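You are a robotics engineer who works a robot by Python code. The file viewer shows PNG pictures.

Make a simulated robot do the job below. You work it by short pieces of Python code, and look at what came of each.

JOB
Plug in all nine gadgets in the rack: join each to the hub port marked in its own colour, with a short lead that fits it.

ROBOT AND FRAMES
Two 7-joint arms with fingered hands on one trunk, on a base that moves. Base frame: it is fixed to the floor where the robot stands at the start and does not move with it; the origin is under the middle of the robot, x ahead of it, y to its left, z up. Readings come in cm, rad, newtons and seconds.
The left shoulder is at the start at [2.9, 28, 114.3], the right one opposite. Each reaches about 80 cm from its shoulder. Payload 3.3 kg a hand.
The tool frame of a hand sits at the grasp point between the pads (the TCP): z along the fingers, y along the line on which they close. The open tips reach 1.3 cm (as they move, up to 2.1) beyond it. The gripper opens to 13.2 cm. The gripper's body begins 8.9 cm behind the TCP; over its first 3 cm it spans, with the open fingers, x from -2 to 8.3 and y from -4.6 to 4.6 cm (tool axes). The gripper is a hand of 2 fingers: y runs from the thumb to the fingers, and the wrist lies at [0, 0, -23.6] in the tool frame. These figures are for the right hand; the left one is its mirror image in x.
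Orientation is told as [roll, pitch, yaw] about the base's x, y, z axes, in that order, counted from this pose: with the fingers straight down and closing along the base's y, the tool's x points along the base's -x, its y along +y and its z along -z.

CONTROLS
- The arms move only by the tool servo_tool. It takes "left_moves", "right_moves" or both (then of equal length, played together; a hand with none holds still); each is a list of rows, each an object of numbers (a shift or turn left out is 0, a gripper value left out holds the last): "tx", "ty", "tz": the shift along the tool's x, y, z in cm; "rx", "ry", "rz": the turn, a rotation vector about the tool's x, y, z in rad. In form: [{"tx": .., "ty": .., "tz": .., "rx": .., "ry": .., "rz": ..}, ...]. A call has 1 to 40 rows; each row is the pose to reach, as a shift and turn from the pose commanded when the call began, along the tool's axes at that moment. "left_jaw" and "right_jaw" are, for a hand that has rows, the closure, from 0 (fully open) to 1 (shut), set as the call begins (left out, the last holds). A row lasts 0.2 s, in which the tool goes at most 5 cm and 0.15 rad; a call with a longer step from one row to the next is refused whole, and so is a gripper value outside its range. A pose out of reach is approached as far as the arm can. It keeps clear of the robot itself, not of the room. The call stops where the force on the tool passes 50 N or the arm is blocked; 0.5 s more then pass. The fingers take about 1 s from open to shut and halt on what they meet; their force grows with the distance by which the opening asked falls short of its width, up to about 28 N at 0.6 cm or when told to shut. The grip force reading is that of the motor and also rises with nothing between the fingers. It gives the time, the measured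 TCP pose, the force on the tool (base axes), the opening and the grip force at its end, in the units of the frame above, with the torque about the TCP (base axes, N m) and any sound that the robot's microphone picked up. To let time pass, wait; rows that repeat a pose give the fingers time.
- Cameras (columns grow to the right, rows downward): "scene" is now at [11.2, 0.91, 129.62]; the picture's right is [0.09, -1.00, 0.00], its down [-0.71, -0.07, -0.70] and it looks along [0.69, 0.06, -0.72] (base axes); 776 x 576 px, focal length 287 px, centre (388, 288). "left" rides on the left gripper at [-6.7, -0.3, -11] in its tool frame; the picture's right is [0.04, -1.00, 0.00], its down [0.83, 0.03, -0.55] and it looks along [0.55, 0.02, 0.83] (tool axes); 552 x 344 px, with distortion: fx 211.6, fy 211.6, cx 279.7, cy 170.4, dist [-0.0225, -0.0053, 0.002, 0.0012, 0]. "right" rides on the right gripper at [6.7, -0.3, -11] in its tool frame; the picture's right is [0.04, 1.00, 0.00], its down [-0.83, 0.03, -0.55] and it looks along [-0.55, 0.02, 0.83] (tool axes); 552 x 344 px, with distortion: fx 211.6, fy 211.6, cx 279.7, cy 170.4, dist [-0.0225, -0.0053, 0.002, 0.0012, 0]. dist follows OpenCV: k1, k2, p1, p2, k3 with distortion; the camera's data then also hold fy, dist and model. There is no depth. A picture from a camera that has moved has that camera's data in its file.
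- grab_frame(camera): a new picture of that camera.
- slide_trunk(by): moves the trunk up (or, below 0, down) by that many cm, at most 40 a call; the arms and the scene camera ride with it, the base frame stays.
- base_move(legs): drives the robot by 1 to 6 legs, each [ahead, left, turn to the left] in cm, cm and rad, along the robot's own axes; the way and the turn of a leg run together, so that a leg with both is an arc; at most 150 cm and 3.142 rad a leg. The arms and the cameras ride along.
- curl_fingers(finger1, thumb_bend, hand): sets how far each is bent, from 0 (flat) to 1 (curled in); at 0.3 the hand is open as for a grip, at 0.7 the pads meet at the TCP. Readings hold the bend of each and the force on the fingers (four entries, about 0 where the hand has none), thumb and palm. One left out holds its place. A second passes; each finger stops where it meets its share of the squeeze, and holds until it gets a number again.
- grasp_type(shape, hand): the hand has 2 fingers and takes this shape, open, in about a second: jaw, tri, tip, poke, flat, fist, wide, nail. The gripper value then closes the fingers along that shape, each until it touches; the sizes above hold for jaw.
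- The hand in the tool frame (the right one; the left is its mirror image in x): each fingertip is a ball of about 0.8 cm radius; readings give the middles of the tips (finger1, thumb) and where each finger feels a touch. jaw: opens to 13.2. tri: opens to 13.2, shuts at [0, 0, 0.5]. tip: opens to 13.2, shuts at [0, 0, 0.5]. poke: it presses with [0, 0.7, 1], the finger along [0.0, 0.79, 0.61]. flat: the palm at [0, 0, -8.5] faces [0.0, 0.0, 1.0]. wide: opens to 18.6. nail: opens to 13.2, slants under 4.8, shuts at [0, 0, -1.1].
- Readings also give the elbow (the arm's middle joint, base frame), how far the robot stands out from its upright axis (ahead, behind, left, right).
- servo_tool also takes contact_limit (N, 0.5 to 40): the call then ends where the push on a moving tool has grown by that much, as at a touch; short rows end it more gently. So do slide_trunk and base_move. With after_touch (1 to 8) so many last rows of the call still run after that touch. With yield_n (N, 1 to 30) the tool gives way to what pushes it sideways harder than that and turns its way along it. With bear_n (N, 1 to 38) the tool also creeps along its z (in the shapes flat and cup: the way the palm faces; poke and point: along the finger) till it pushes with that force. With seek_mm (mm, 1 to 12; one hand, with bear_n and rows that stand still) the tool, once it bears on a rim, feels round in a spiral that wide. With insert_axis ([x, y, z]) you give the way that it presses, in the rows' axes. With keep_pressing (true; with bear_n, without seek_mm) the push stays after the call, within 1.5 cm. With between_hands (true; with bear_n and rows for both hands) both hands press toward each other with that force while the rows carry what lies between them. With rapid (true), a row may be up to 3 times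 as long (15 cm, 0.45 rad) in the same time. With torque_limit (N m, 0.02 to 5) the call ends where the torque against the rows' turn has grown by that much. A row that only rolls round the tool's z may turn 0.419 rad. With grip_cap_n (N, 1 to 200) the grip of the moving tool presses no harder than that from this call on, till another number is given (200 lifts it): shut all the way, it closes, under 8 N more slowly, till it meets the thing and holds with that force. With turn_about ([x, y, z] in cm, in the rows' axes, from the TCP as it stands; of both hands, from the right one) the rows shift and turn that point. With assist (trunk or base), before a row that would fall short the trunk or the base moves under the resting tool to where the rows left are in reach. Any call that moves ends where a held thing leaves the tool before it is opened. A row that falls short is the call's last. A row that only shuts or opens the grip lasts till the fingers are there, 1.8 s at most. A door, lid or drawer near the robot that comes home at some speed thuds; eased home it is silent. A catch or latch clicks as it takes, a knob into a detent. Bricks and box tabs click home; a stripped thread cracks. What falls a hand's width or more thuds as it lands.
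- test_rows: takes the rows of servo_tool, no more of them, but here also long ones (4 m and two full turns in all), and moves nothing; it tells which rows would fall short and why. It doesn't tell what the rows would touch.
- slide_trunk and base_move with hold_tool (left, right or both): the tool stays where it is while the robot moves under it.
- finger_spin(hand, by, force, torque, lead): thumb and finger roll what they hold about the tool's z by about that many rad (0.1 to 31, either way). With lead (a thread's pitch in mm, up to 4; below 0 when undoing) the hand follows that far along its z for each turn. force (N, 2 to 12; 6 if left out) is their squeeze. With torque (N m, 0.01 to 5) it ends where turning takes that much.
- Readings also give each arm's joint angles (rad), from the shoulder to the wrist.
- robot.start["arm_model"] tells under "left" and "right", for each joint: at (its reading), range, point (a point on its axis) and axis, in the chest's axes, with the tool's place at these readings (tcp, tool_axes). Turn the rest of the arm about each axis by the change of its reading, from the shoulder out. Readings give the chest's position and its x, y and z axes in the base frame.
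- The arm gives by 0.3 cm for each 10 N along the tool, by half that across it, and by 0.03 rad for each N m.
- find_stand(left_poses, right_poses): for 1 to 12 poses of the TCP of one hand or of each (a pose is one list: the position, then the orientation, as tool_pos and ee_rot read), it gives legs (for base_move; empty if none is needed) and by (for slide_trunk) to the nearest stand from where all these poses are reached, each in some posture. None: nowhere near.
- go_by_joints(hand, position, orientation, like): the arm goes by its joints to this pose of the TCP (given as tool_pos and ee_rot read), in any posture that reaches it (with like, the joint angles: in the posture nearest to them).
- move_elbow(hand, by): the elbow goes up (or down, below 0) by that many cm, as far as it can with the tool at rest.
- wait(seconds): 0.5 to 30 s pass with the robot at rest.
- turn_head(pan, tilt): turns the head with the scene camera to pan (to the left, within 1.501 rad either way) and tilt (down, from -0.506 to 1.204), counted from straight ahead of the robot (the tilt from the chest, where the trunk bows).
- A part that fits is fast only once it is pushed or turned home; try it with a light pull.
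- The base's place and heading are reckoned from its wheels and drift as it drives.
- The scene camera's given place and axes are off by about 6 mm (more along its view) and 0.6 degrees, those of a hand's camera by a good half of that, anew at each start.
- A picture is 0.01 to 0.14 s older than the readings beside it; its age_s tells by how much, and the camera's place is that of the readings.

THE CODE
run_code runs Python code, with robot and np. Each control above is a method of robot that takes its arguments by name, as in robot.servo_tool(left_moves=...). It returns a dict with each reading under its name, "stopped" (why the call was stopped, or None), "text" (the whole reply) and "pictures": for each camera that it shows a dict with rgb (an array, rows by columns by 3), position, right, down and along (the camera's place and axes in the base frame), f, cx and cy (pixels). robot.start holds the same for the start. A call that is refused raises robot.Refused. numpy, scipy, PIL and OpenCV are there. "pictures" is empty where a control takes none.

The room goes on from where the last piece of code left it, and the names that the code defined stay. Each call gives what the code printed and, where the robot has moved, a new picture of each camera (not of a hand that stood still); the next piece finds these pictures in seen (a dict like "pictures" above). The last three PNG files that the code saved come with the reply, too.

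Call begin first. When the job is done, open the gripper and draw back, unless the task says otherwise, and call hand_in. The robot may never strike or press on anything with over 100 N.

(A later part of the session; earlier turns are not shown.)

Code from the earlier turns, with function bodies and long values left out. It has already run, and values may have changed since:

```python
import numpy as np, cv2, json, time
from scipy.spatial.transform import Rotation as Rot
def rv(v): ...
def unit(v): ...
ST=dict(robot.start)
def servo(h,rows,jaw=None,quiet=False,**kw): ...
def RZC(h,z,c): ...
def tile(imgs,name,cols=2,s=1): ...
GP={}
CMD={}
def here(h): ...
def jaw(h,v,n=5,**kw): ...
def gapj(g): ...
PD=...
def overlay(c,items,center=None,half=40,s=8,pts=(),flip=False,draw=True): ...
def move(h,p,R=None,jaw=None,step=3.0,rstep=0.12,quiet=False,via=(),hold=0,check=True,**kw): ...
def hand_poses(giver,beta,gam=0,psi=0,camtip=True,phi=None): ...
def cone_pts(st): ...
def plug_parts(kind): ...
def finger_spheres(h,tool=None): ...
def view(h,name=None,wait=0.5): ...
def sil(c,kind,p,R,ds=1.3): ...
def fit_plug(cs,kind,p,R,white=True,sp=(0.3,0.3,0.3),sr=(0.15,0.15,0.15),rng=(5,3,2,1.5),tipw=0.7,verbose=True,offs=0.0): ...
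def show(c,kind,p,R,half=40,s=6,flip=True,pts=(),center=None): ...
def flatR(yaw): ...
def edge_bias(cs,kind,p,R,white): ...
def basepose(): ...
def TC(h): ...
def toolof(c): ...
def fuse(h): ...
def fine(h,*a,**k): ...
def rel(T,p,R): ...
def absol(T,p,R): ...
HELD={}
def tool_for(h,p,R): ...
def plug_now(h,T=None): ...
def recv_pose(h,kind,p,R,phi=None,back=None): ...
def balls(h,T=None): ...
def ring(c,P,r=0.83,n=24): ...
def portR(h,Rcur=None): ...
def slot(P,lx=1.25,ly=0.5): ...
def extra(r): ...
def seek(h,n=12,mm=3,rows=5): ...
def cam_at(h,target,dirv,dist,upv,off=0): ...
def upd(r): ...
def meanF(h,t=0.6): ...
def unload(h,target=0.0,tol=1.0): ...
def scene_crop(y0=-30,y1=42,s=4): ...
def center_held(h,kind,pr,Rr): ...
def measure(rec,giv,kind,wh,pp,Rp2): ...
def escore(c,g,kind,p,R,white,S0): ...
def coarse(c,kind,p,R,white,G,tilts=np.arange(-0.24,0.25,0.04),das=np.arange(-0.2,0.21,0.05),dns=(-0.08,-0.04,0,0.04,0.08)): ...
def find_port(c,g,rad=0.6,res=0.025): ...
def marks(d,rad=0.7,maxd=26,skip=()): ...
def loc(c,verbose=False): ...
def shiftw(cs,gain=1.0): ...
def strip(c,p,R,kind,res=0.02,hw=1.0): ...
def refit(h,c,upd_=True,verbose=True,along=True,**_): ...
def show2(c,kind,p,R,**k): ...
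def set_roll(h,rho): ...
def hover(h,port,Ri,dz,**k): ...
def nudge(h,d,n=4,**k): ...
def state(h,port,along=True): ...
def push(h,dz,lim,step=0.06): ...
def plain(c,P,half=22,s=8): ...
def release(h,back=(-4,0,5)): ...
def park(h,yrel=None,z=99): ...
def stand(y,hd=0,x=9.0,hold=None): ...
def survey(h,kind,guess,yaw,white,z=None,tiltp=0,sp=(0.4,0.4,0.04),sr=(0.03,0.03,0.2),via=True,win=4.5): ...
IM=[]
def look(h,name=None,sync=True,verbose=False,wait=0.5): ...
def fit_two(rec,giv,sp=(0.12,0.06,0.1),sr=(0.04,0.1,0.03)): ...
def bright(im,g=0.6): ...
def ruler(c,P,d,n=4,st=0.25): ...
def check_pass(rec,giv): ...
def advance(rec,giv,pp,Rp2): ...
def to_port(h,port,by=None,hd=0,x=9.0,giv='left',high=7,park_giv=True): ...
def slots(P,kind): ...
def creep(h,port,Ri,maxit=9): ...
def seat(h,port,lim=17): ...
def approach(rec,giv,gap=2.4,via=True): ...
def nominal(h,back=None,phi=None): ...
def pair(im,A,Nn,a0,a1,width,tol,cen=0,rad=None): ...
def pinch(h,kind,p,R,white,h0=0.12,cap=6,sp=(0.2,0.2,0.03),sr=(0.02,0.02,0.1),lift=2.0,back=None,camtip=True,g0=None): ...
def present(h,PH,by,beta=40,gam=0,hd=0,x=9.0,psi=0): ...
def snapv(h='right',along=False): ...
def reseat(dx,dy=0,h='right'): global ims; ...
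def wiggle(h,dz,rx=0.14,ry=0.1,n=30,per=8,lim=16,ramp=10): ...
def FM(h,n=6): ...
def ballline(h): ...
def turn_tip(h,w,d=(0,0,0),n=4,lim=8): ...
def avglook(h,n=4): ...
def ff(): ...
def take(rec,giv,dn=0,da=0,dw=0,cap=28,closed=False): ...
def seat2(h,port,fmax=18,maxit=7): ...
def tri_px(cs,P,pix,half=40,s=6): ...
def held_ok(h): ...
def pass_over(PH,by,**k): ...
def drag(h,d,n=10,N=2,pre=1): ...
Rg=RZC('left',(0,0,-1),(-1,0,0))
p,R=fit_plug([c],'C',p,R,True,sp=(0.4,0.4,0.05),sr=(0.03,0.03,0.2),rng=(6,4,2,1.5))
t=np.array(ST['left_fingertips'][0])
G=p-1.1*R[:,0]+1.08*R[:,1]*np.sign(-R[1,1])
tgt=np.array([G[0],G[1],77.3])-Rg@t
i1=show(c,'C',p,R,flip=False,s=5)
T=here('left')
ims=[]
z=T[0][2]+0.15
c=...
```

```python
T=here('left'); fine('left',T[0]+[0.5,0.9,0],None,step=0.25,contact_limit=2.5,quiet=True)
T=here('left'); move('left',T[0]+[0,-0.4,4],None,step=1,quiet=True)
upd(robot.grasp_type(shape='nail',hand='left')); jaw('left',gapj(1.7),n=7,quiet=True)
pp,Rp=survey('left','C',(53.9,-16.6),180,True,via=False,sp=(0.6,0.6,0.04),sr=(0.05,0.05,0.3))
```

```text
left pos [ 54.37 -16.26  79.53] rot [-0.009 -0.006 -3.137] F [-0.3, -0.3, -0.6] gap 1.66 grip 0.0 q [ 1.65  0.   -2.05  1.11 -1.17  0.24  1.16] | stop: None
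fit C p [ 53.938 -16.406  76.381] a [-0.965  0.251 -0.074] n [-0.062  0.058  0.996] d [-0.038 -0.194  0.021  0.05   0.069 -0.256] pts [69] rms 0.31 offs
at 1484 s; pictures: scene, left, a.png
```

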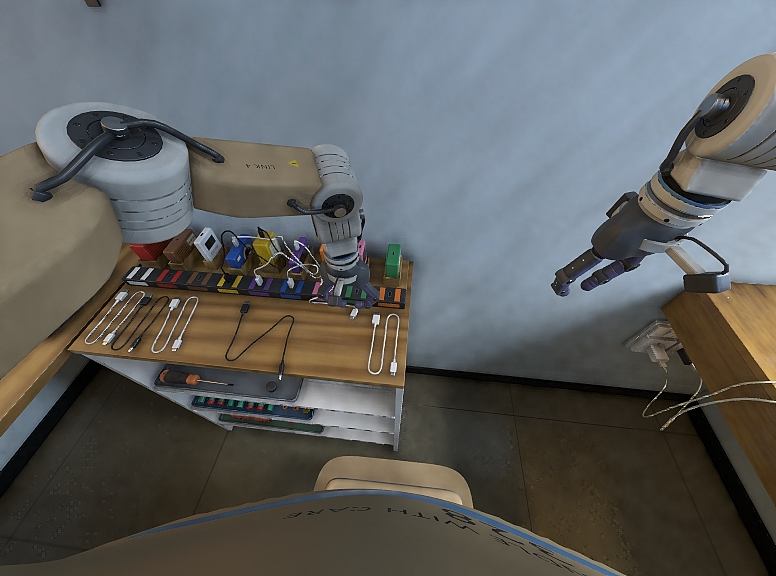

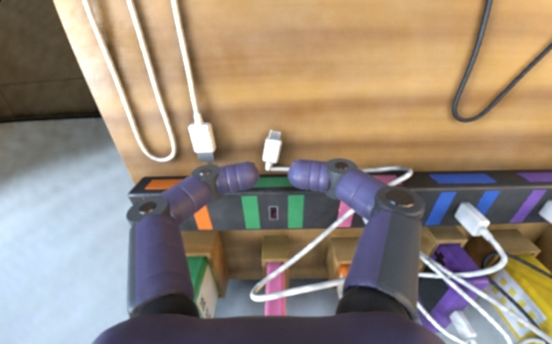

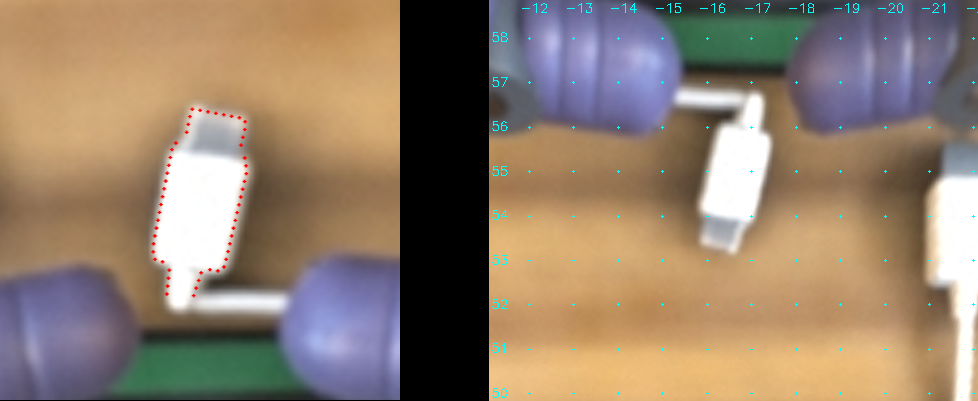

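```python
def watch(h='left',s=5):
    kind,_,_,wh=HELD[h]; c=look(h); p,R=fit_plug([c],kind,*plug_now(h,c['T']),wh,sp=(0.15,0.05,0.04),sr=(0.06,0.06,0.03),rng=(3,2,1.5),verbose=False)
    pr=rel(c['T'],p,R); print('in hand',pr[0],'a',pr[1][:,0],'n',pr[1][:,2],'gap',ST[h+'_finger_gap'],ST[h+'_finger forces'][::4],ST.get(h+'_touch'))
    HELD[h]=(kind,*pr,wh); return overlay(c,[(kind,p,R)],center=c['T'][0],half=30,s=s,flip=False,draw=False)
pinch('left','C',pp,Rp,True,h0=0.1,back=0.58,sr=(0.05,0.05,0.1),lift=1.5)
W=[watch()]
T=here('left'); move('left',(49.5,-13,T[0][2]),None,step=0.8,quiet=True); W.append(watch())
upd(robot.wait(seconds=8)); W.append(watch())
tile(W,'a.png',4)
```

```text
before closing [-0.541 -0.141 -0.611] tcp z 75.79
held [-0.584 -0.129 -0.598] [-0.998 -0.016  0.059] gap 0.71 [3.4, 0.1, 0.1, 0.0, 3.8, 0.1] [[-0.06, 0.47, -0.72], [0.06, -0.66, -0.36]]
in hand [-0.58  -0.14  -0.595] a [-0.998 -0.019  0.064] n [-0.062 -0.061 -0.996] gap 0.71 [3.4, 4.0] [[0.01, 0.48, -0.69], [0.03, -0.72, -0.37]]
in hand [-0.623 -0.112 -0.59 ] a [-0.998 -0.018  0.058] n [-0.055 -0.101 -0.993] gap 0.61 [3.9, 4.3] [[0.04, 0.51, -0.7], [-0.04, -0.73, -0.47]]
in hand [-0.631 -0.092 -0.589] a [-0.998 -0.014  0.061] n [-0.059 -0.127 -0.99 ] gap 0.56 [4.4, 4.7] [[-0.05, 0.53, -0.72], [0.09, -0.66, -0.38]]
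at 1503 s; pictures: scene, left, a.png
```

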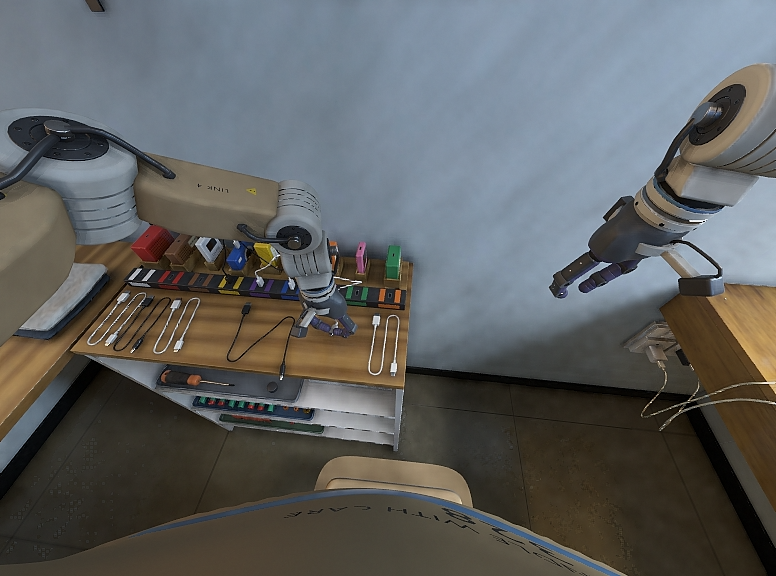

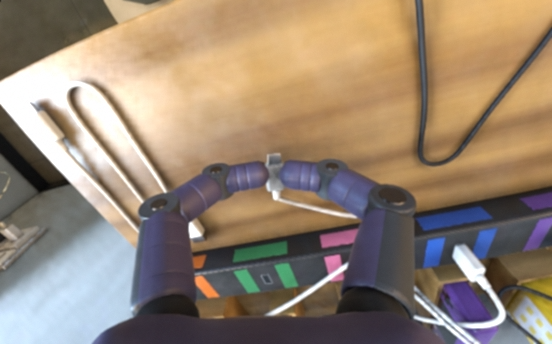

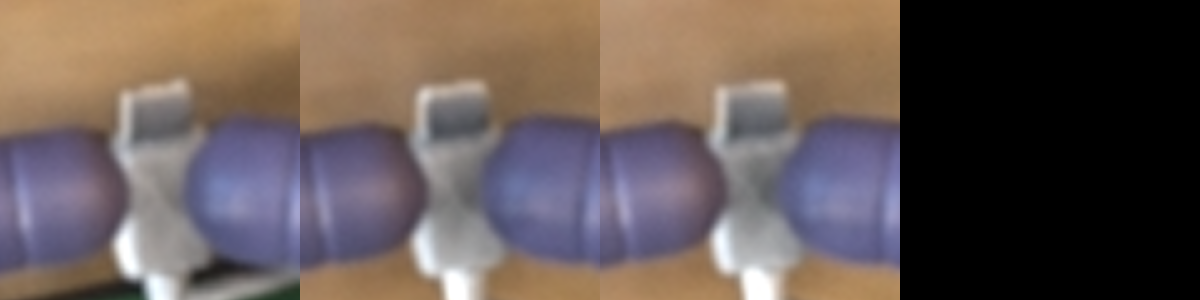

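```python
stand(-19.5,hold='left'); W=[watch()]
def stages(h,PH,fr,beta=18,gam=-35,T0=None):
    Rp,Rg,Rr=hand_poses(h,beta,gam,0); pt,Rt=tool_for(h,np.array(PH,float),Rp); T=T0 or here(h); w=Rot.from_matrix(Rt@T[1].T).as_rotvec()
    return [(T[0]+(pt-T[0])*[f,f,min(1,f*1.25)],rv(w*f)@T[1]) for f in fr]
SG=stages('left',(49.5,-13,90.5),(0.25,0.5,0.75,1.0))
for s_ in SG[:2]:
    move('left',*s_,step=1.0,rstep=0.07,quiet=True); W.append(watch())
    if not held_ok('left') or ST['left_finger_gap']<0.48: break
tile(W,'a.png',4)
```

```text
base [  9.087 -19.622  -0.003] None
in hand [-0.629 -0.108 -0.584] a [-0.999 -0.015  0.046] n [-0.043 -0.137 -0.99 ] gap 0.53 [4.5, 4.8] [[0.0, 0.5, -0.67], [0.02, -0.67, -0.35]]
in hand [-0.621 -0.118 -0.586] a [-0.998 -0.006  0.059] n [-0.058 -0.146 -0.988] gap 0.53 [4.6, 4.8] [[0.06, 0.53, -0.61], [0.04, -0.7, -0.35]]
in hand [-0.616 -0.109 -0.587] a [-0.998 -0.008  0.06 ] n [-0.058 -0.156 -0.986] gap 0.53 [4.6, 4.8] [[0.02, 0.5, -0.57], [-0.01, -0.74, -0.42]]
at 1510 s; pictures: scene, right, left, a.png
```

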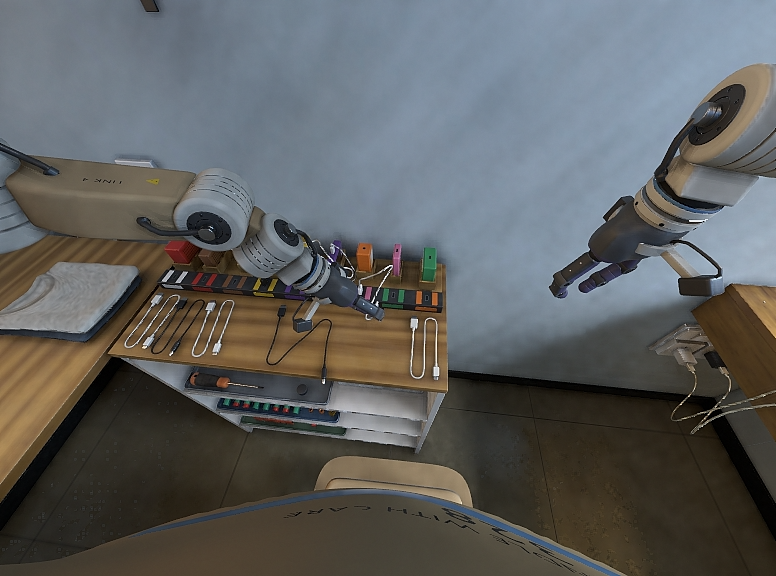

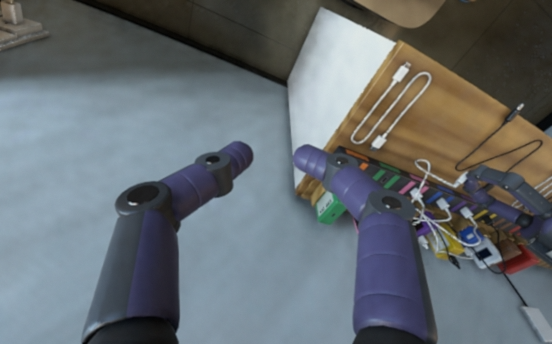

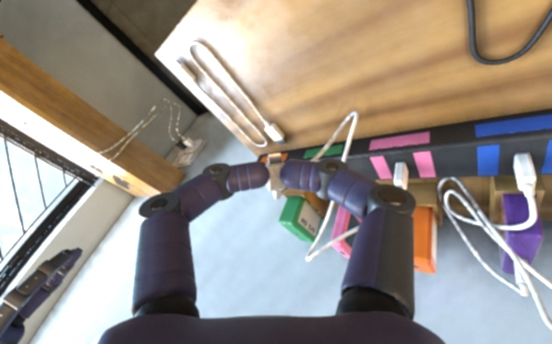

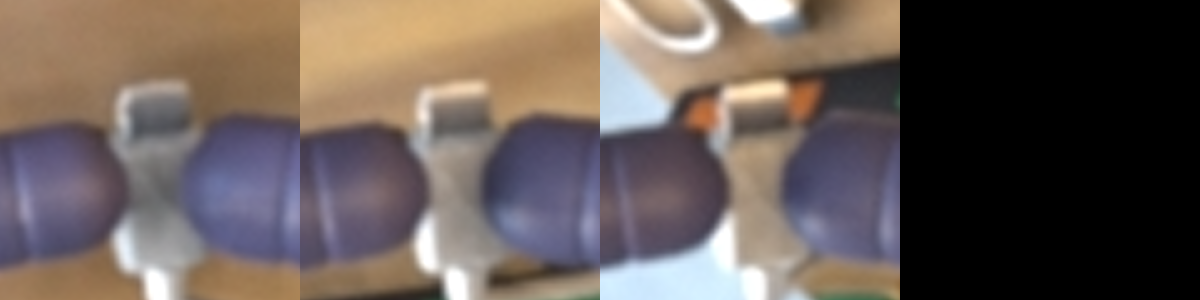

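```python
W=[]
for s_ in SG[2:]:
    move('left',*s_,step=1.0,rstep=0.07,quiet=True); W.append(watch())
    if not held_ok('left') or ST['left_finger_gap']<0.46: raise Exception('slipping')
approach('right','left'); advance('right','left',*plug_now('left')); tile(IM,'a.png',2,s=1.4); tile(W,'b.png',4)
```

```text
in hand [-0.706 -0.109 -0.575] a [-0.998 -0.022  0.066] n [-0.062 -0.144 -0.988] gap 0.47 [4.7, 5.5] [[0.01, 0.48, -0.58], [0.13, -0.75, -0.38]]
in hand [-0.714 -0.104 -0.57 ] a [-0.997 -0.037  0.06 ] n [-0.055 -0.137 -0.989] gap 0.48 [4.8, 4.8] [[0.05, 0.55, -0.39], [0.07, -0.68, -0.43]]
ball mid in plug frame [-1.312 -0.211 -0.011]
at 1522 s; pictures: scene, right, left, a.png, b.png
```

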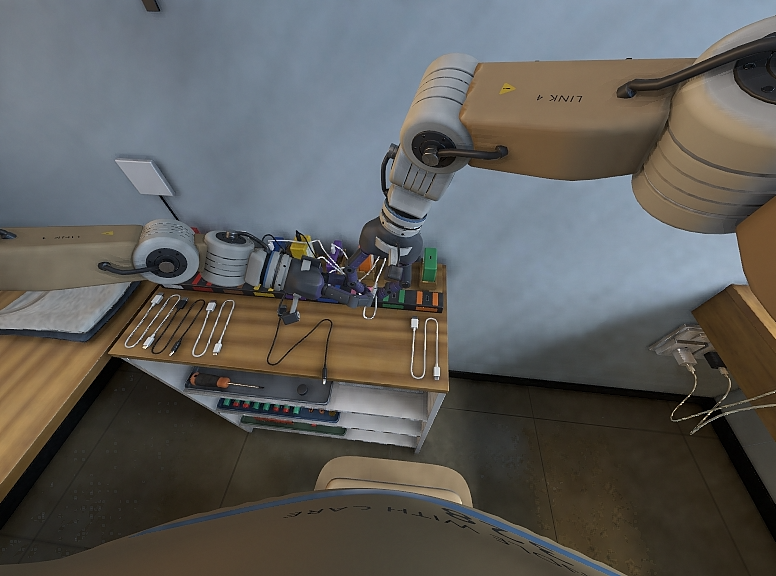

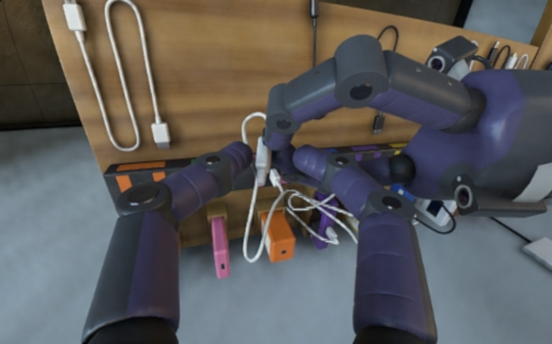

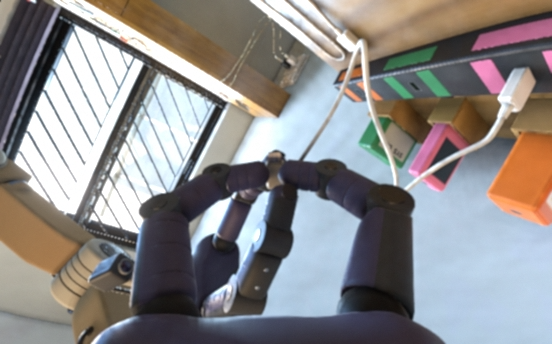

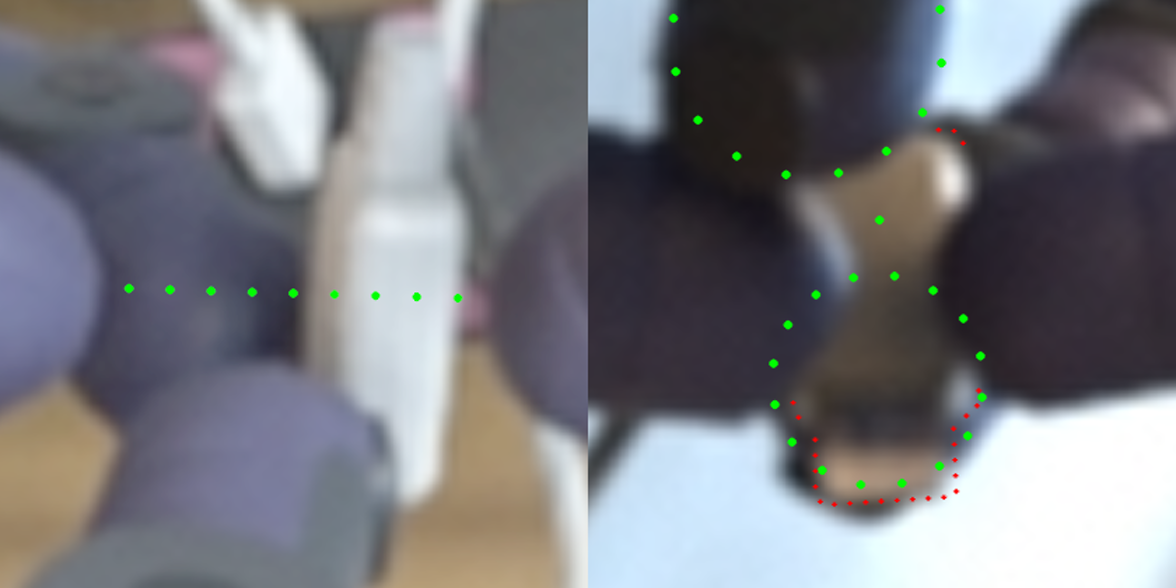

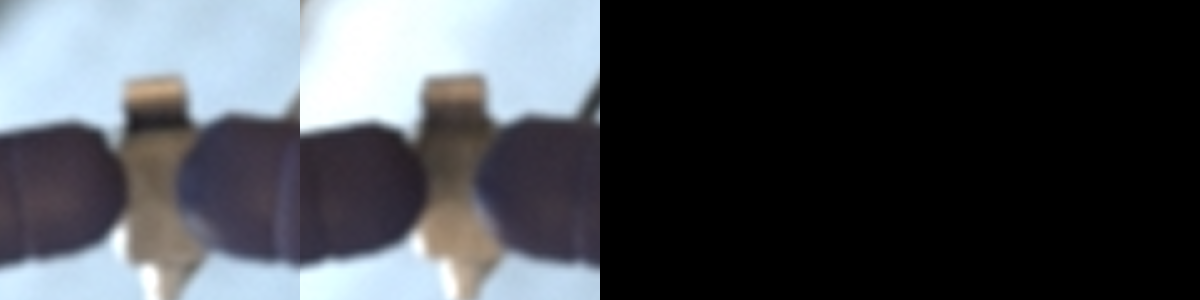

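```python
pp,Rp2=plug_now('left'); T=here('right')
nudge('right',-0.45*T[1][:,1]-0.28*Rp2[:,0]-0.2*Rp2[:,1]*np.sign(Rp2[0,1]))
check_pass('right','left'); tile(IM,'a.png',2,s=1.4); ff()
```

```text
ball mid in plug frame [-1.623  0.089 -0.355]
right 2.33 [0.0, 0.0, 0.0, 0.1, 0.1, 0.1] None [[-0.05, 1.95, 0.47], [0.01, -2.0, 0.55]]
left 0.48 [5.0, 0.0, 0.1, 0.0, 5.0, 0.0] [[0.08, 0.46, -0.45], [0.13, -0.68, -0.32]] [[-0.01, 1.02, -1.13], [0.03, -1.08, -1.22]]
at 1524 s; pictures: scene, right, a.png
```

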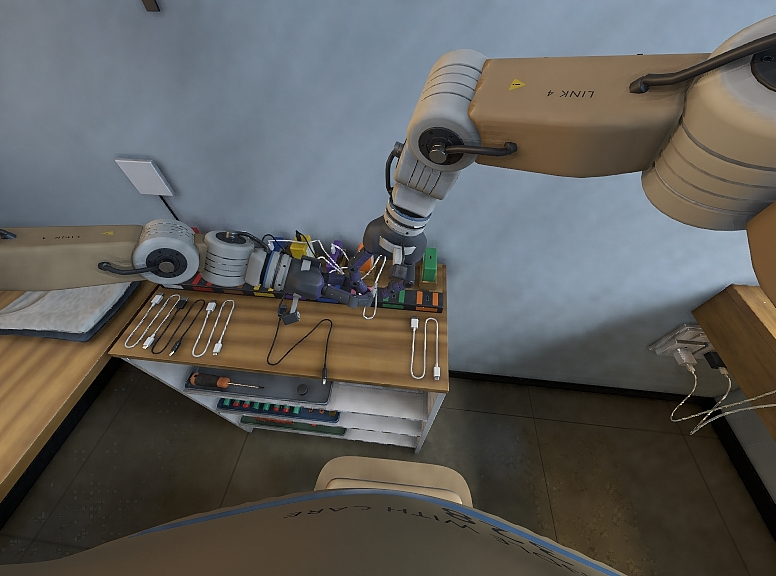

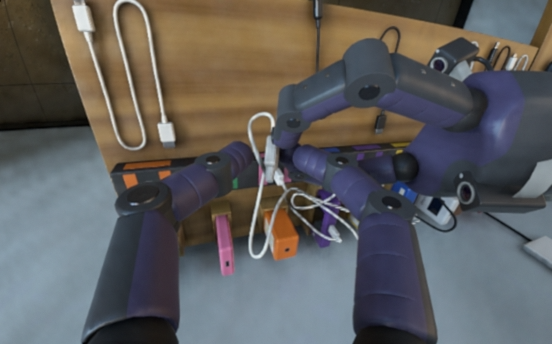

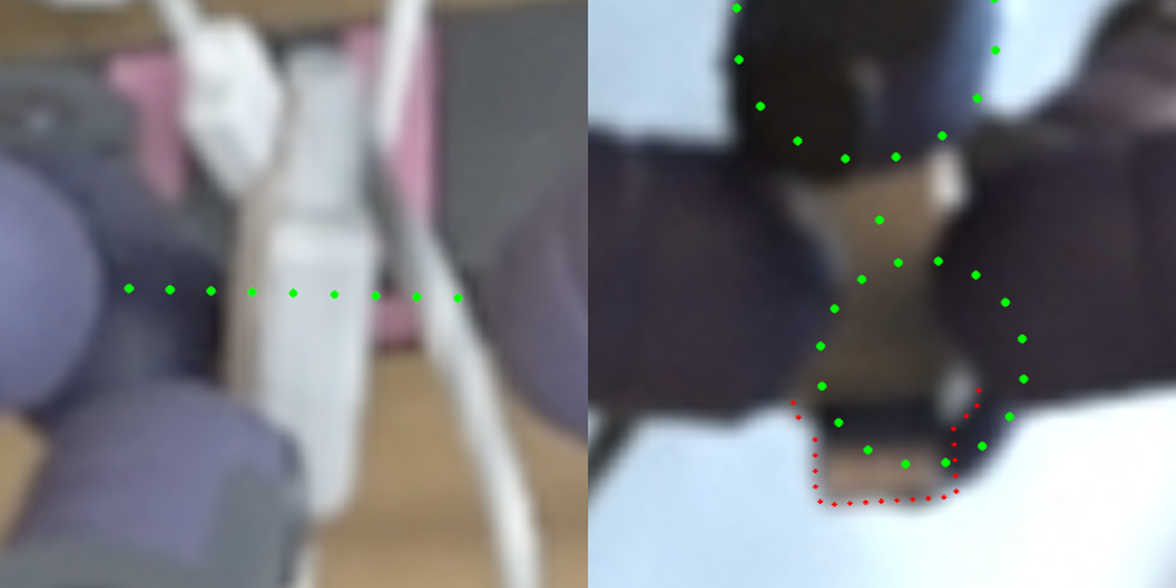

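```python
take('right','left',dn=-0.03,da=-0.04); ff()
```

```text
closed [9.7, 0.0, 0.0, 0.0, 5.9, 0.0] [[-0.11, 0.58, 0.73], [0.02, -0.31, 0.51]]
firm 0.38 [25.9, 0.1, 0.0, 0.0, 26.0, 0.0] [[-0.03, 0.5, 0.46], [0.05, -0.26, 0.34]]
lean change -0.031 shift seen [ 0.126 -0.168 -0.01 ]
refit front 83 w0.68 relief 99 w0.58 a [-0.526  0.142 -0.839] ball [-1.244  0.    -0.007]
right 0.38 [26.0, 0.0, 0.0, 0.0, 26.0, 0.1] [[0.0, 0.51, 0.41], [0.07, -0.2, 0.4]] [[0.08, 0.9, 0.53], [0.0, -0.67, 0.26]]
left 3.25 [0.0, 0.0, 0.1, 0.1, 0.0, 0.0] None [[-0.04, 2.29, -1.08], [-0.02, -2.5, -1.19]]
at 1534 s; pictures: scene, right, left, a.png
```

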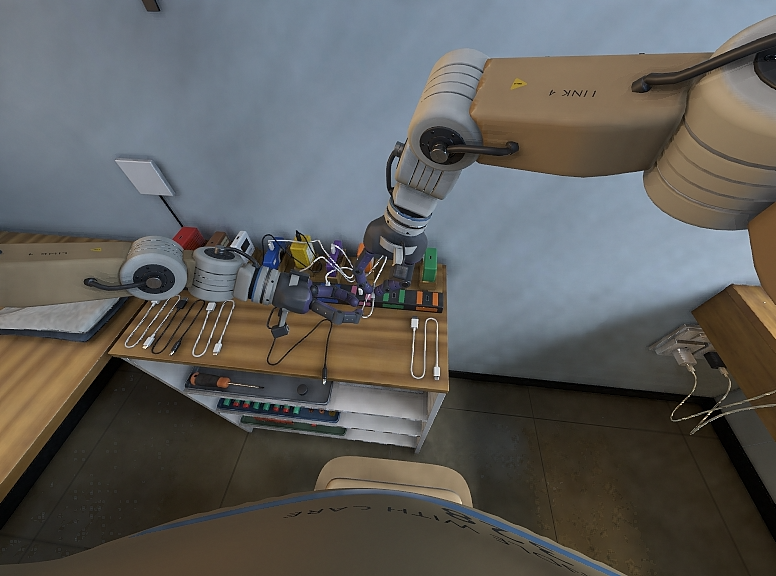

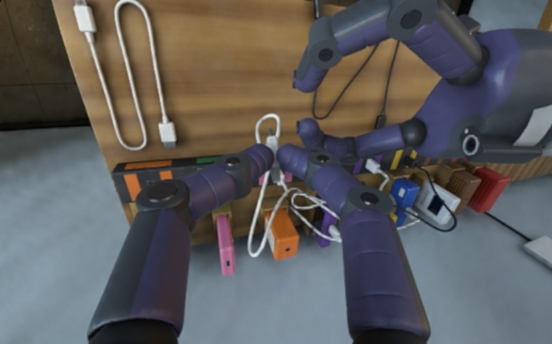

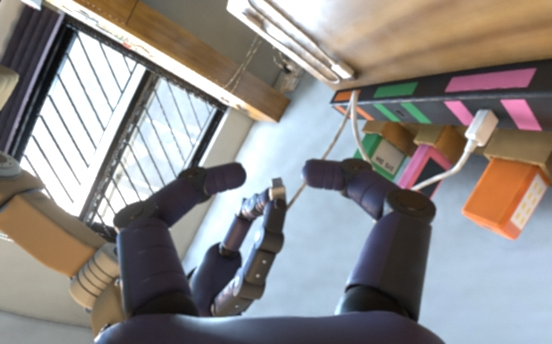

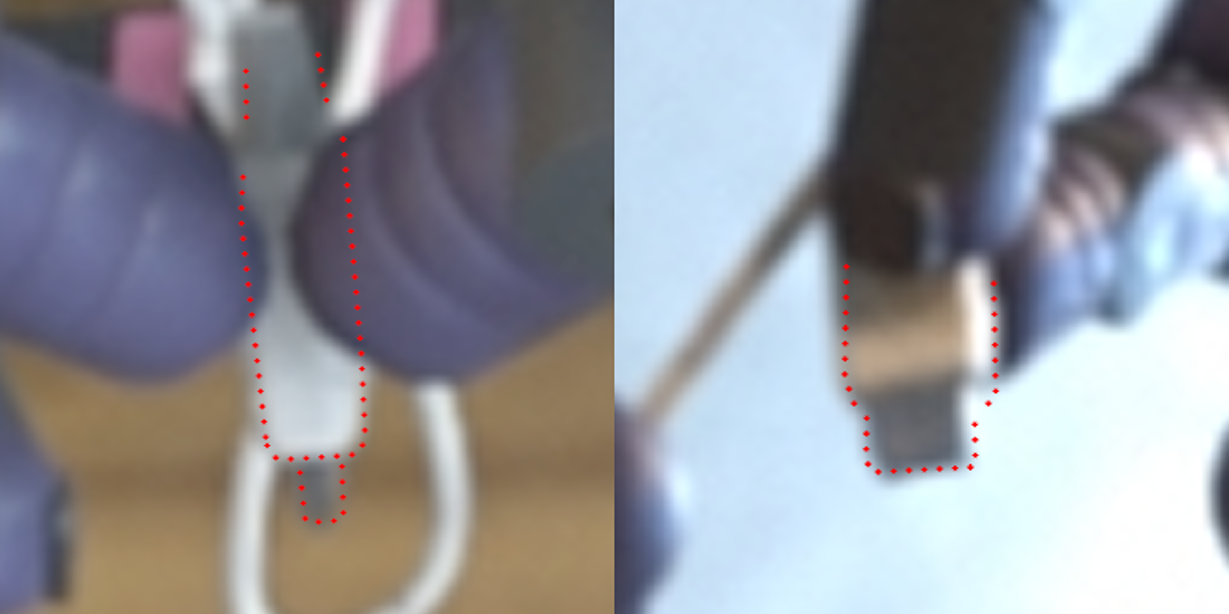

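```python
def shift_w(h,d):
    """d > 0: the plug lies that much farther from the hand camera than the pad centres"""
    kind,pr,Rr_,wh=HELD[h]; G=np.array([0,0,0.5]); v=unit(G-TC(h)[0]); w=Rr_[:,1]*np.sign(Rr_[:,1]@v); cur=(pr-G)@w
    HELD[h]=(kind,pr+v*(d-cur)/(v@w),Rr_,wh)
shift_w('right',0.2)
port=GP['pink'].copy()
Ri=to_port('right',port,by=-8)
c=avglook('right',3); p3,R3=refit('right',c)
tile([bright(plain(c,port+[0,0,1.8],34,10),0.7),bright(show2(c,'C',p3,R3,s=10,half=34,center=port+[0,0,1.8],pts=slots(port,'C')),0.7)],'a.png',2)
```

```text
base [ 8.99  -8.116 -0.002] None
refit front 29 w0.72 relief 66 w0.56 a [-0.001 -0.041 -0.999] ball [-1.384  0.2    0.003]
tip-port [ 0.12  -0.056  1.214] nm 3
refit front 30 w0.80 relief 67 w0.56 a [-0.001 -0.06  -0.998] ball [-1.384  0.2    0.021]
at 1551 s; pictures: scene, right, left, a.png
```

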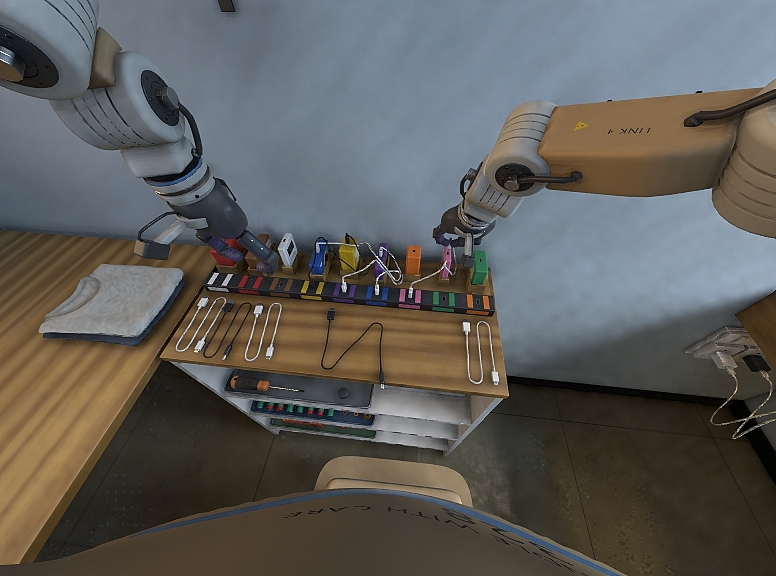

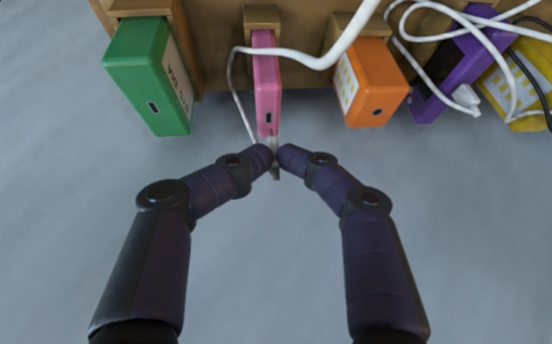

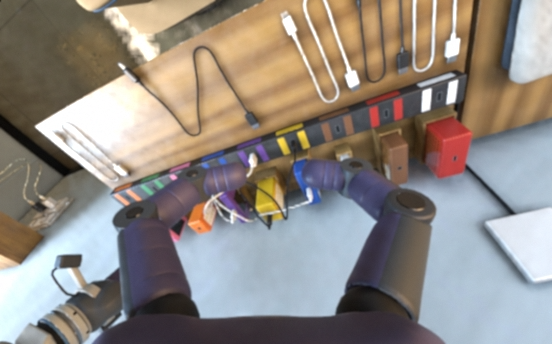

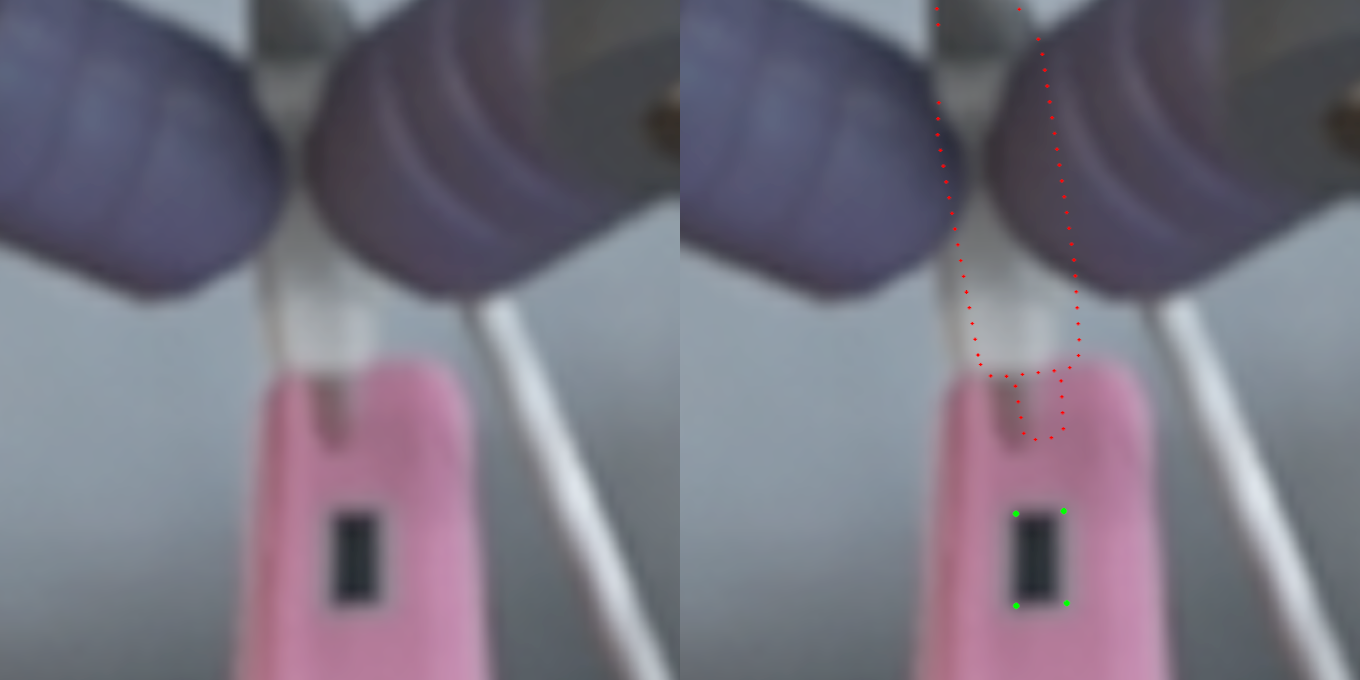

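```python
def settle(h,port,dz=0.55,n=2):
    for i in range(n):
        Ri=portR(h); hover(h,port,Ri,dz,contact_limit=3,quiet=True)
        c=avglook(h,2); p3,R3=refit(h,c)
    kind=HELD[h][0]; print('tip-port',p3+PD[kind]['l']*R3[:,0]-port,'nm',c['nm'])
    tile([bright(plain(c,port+[0,0,1.5],30,10),0.7),bright(show2(c,kind,p3,R3,s=10,half=30,center=port+[0,0,1.5],pts=slots(port,kind)),0.7)],'a.png',2)
    return portR(h)
Ri=settle('right',port)
```

```text
refit front 43 w0.66 relief 58 w0.44 a [-0.001  0.003 -1.   ] ball [-1.385  0.2   -0.043]
refit front 39 w0.66 relief 58 w0.46 a [-0.002  0.007 -1.   ] ball [-1.365  0.2   -0.036]
tip-port [0.008 0.029 0.547] nm 3
at 1555 s; pictures: scene, right, a.png
```

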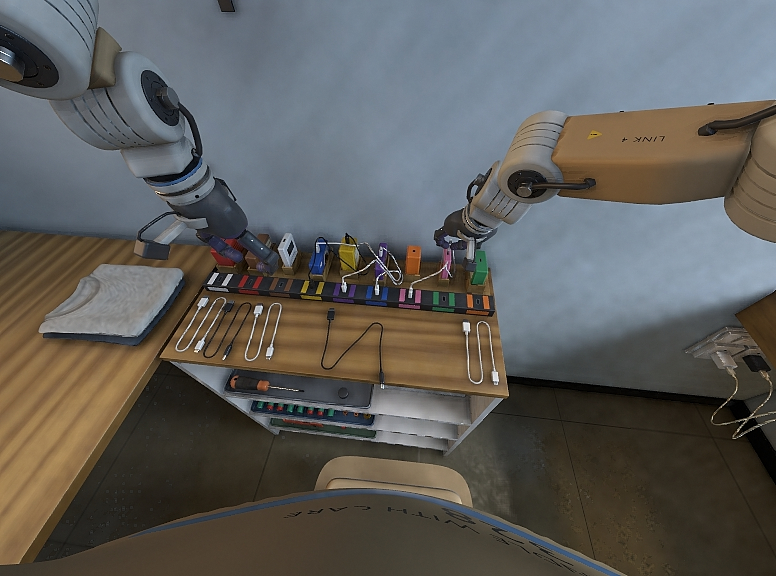

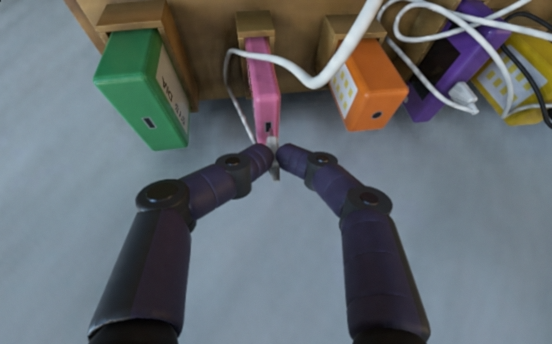

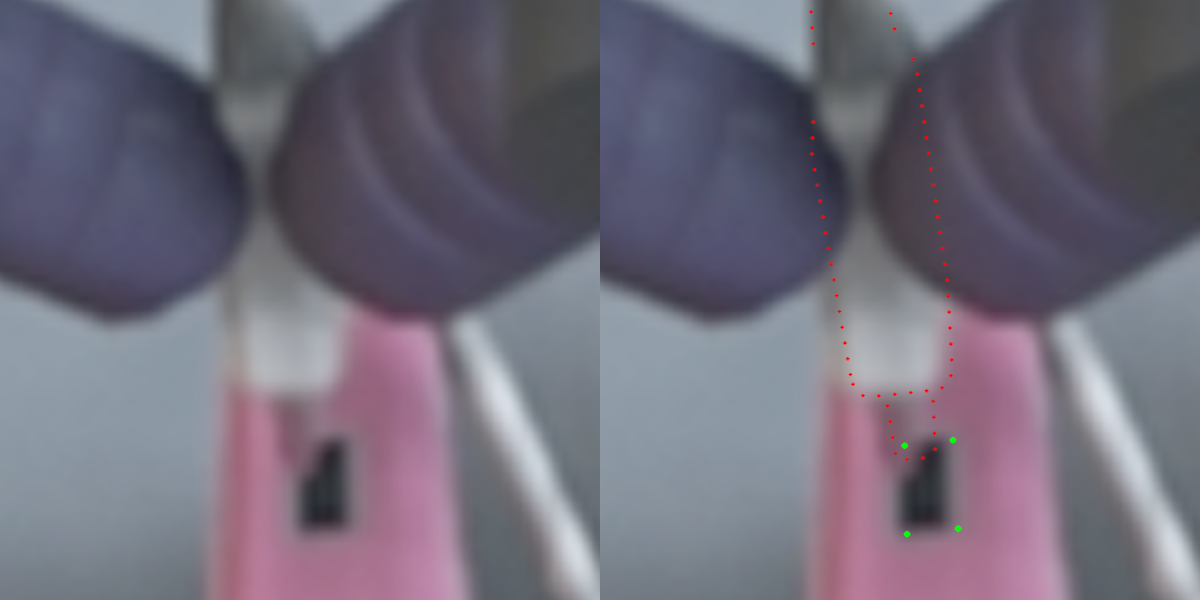

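```python
def creep(h,port,Ri,maxit=10,bias=(0,0),first=True):
    kind=HELD[h][0]; ims=[]
    for it in range(maxit):
        c,p3,R3,e=state(h,port,along=False); e=e-[bias[0],bias[1],0]
        ims.append(bright(plain(c,port+[0,0,0.6],18,11),0.7))
        if ST[h+'_mean force'][2]>1.2 or e[2]<-0.3: break
        big=max(abs(e[0]),abs(e[1]))
        dz=-0.16 if e[2]>0.45 else (-0.02 if (big>0.07 and e[2]>0.15 and it<7) else -0.12)
        r_=nudge(h,np.array([-0.45*e[0],-0.45*e[1],dz])*([1,1,1] if e[2]>0.05 else [0,0,1]),contact_limit=3)
    IM[:]=ims[-4:]; tile(IM,'a.png',4)
creep('right',port,Ri)
```

```text
tip-port [0.009 0.045 0.548] tilt 0.026 F [-0.29, 0.15, -0.21] nm 3
tip-port [0.011 0.007 0.473] tilt 0.027 F [-0.13, 0.26, -0.28] nm 3
tip-port [-0.048  0.023  0.33 ] tilt 0.019 F [-0.29, 0.11, -0.03] nm 3
tip-port [-0.031 -0.176  0.242] tilt 0.002 F [0.01, -0.3, -0.21] nm 3
tip-port [-0.003 -0.044  0.289] tilt 0.002 F [0.28, 0.0, -0.02] nm 2
tip-port [-0.022 -0.002  0.098] tilt 0.015 F [0.14, 0.05, -0.13] nm 2
tip-port [0.009 0.015 0.012] tilt 0.025 F [0.12, 0.25, 2.03] nm 2
at 1565 s; pictures: scene, right, a.png
```

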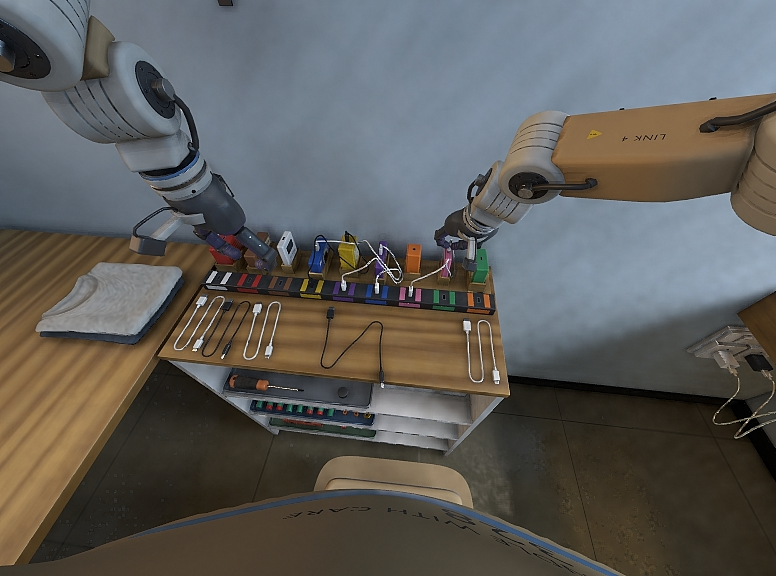

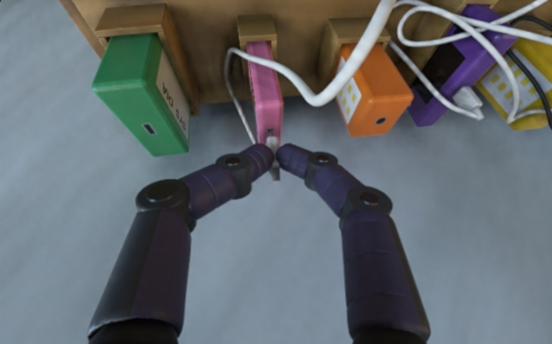

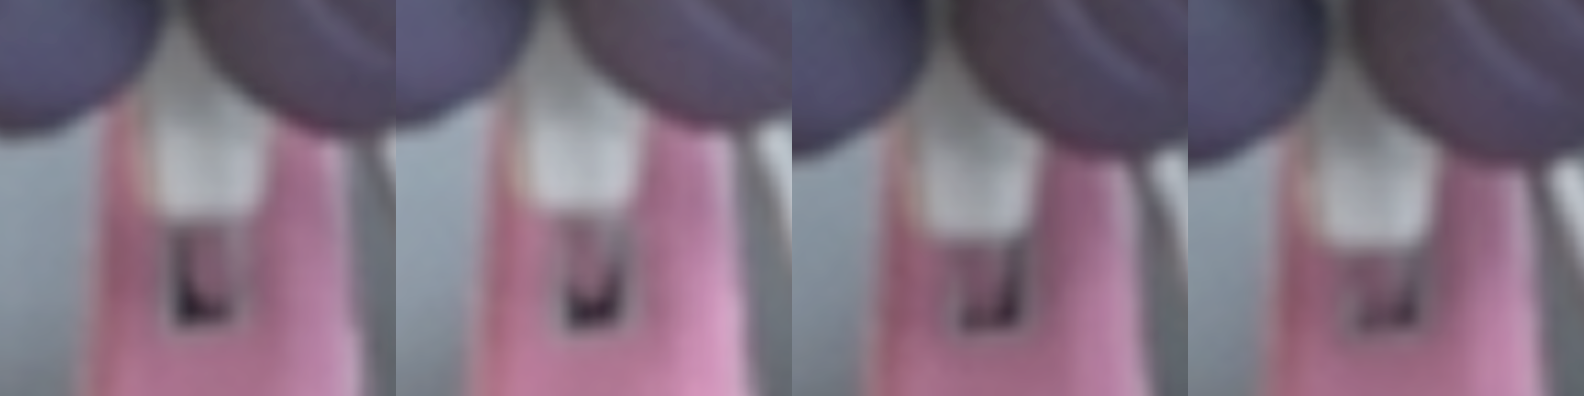

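```python
nudge('right',np.array([-0.02,-0.03,0.25]))
creep('right',port,Ri,bias=(-0.04,-0.055))
```

```text
tip-port [-0.048 -0.055  0.174] tilt 0.003 F [0.1, -0.14, -0.43] nm 2
tip-port [-0.    -0.054  0.143] tilt 0.006 F [0.15, -0.24, 0.42] nm 2
tip-port [0.053 0.012 0.051] tilt 0.015 F [-0.29, -0.18, 1.28] nm 2
at 1570 s; pictures: scene, a.png
```

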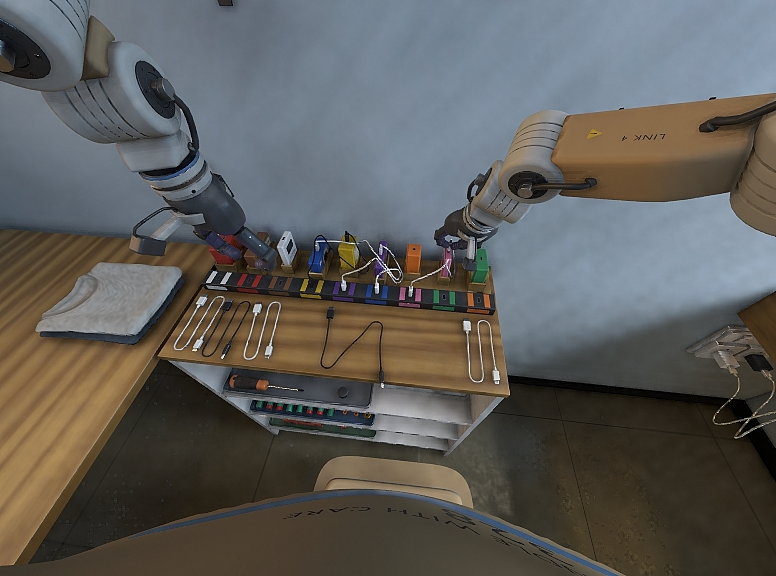

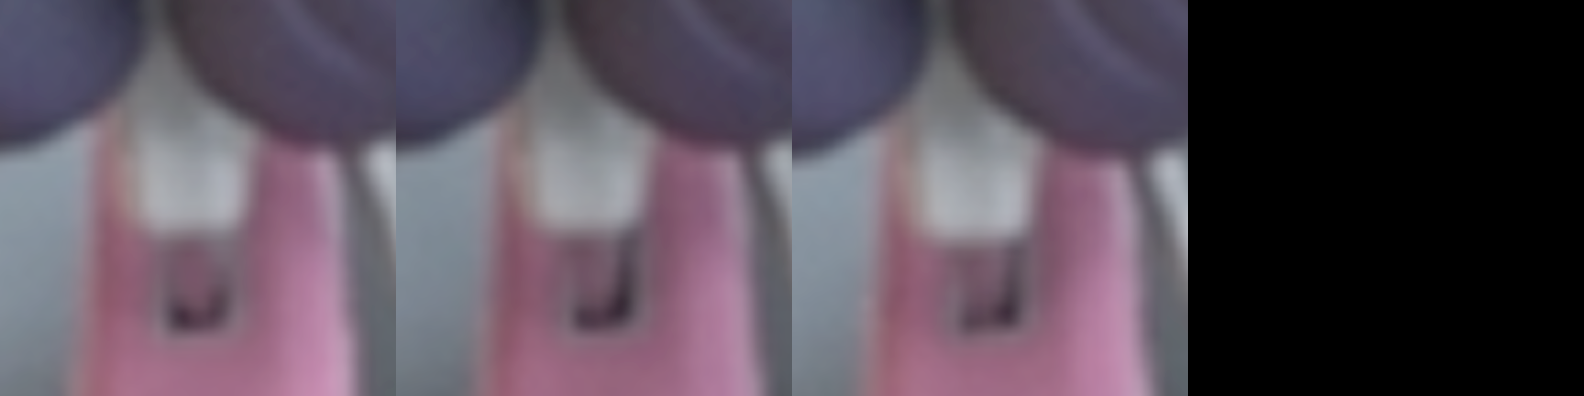

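```python
def slide_in(h,port,d,n=3,N=1.8):
    ims=[]
    for i in range(n):
        Fz=ST[h+'_mean force'][2]
        nudge(h,np.array([d[0],d[1],-np.clip((N-Fz)*0.045,-0.1,0.08)]),contact_limit=4)
        c,p3,R3,e=state(h,port,along=False); ims.append(bright(plain(c,port+[0,0,0.6],18,11),0.7))
        if e[2]<-0.14: break
    tile(ims,'a.png',4)
slide_in('right',port,(-0.06,-0.04))
```

```text
tip-port [-0.081  0.017 -0.011] tilt 0.009 F [0.86, -0.12, 1.53] nm 2
tip-port [-0.074 -0.082 -0.033] tilt 0.026 F [0.41, 0.21, 2.15] nm 2
tip-port [-0.22  -0.104 -0.03 ] tilt 0.018 F [1.47, 0.52, 2.44] nm 2
at 1576 s; pictures: scene, a.png
```

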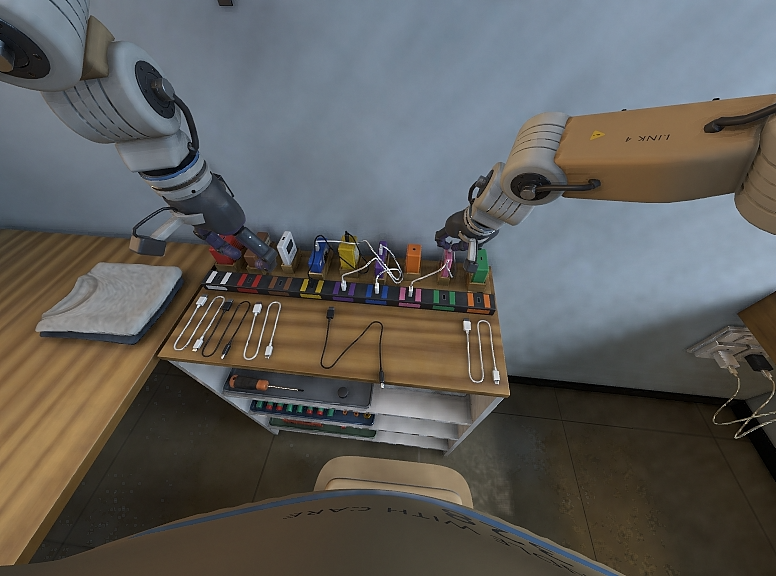

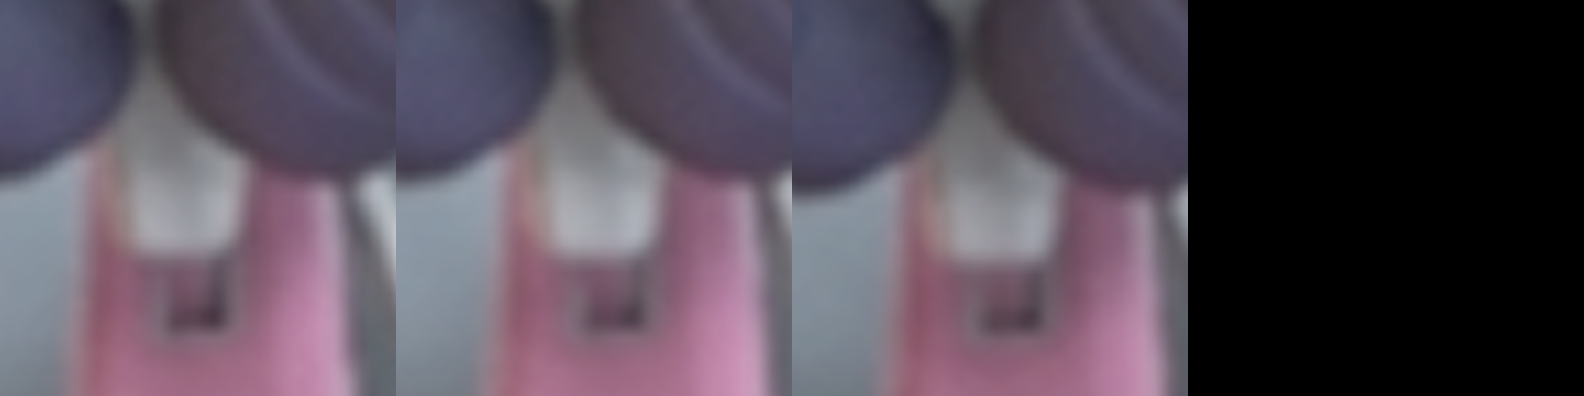

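```python
SKIP={'pink'}
nudge('right',np.array([0.06,0,0]))
ok=seat2('right',port)
```

```text
step 0 F [0.86 0.28 1.79] M [ 0.03 -0.06  0.02] sunk 0.00 
  step 1 F [ 0.063 -0.31   5.857] M [ 0.023 -0.013  0.007] sunk 0.19 
  step 2 F [-0.357  0.043 11.117] M [ 0.007 -0.063  0.007] sunk 0.35 
  step 3 F [-0.95  0.22 11.23] M [ 0.02 -0.06  0.  ] sunk 0.82 SNAP
  step 4 F [-0.61  0.61 13.59] M [ 0.07 -0.07  0.03] sunk 0.86 SNAP
SNAP
at 1588 s; pictures: scene, right, a.png
```

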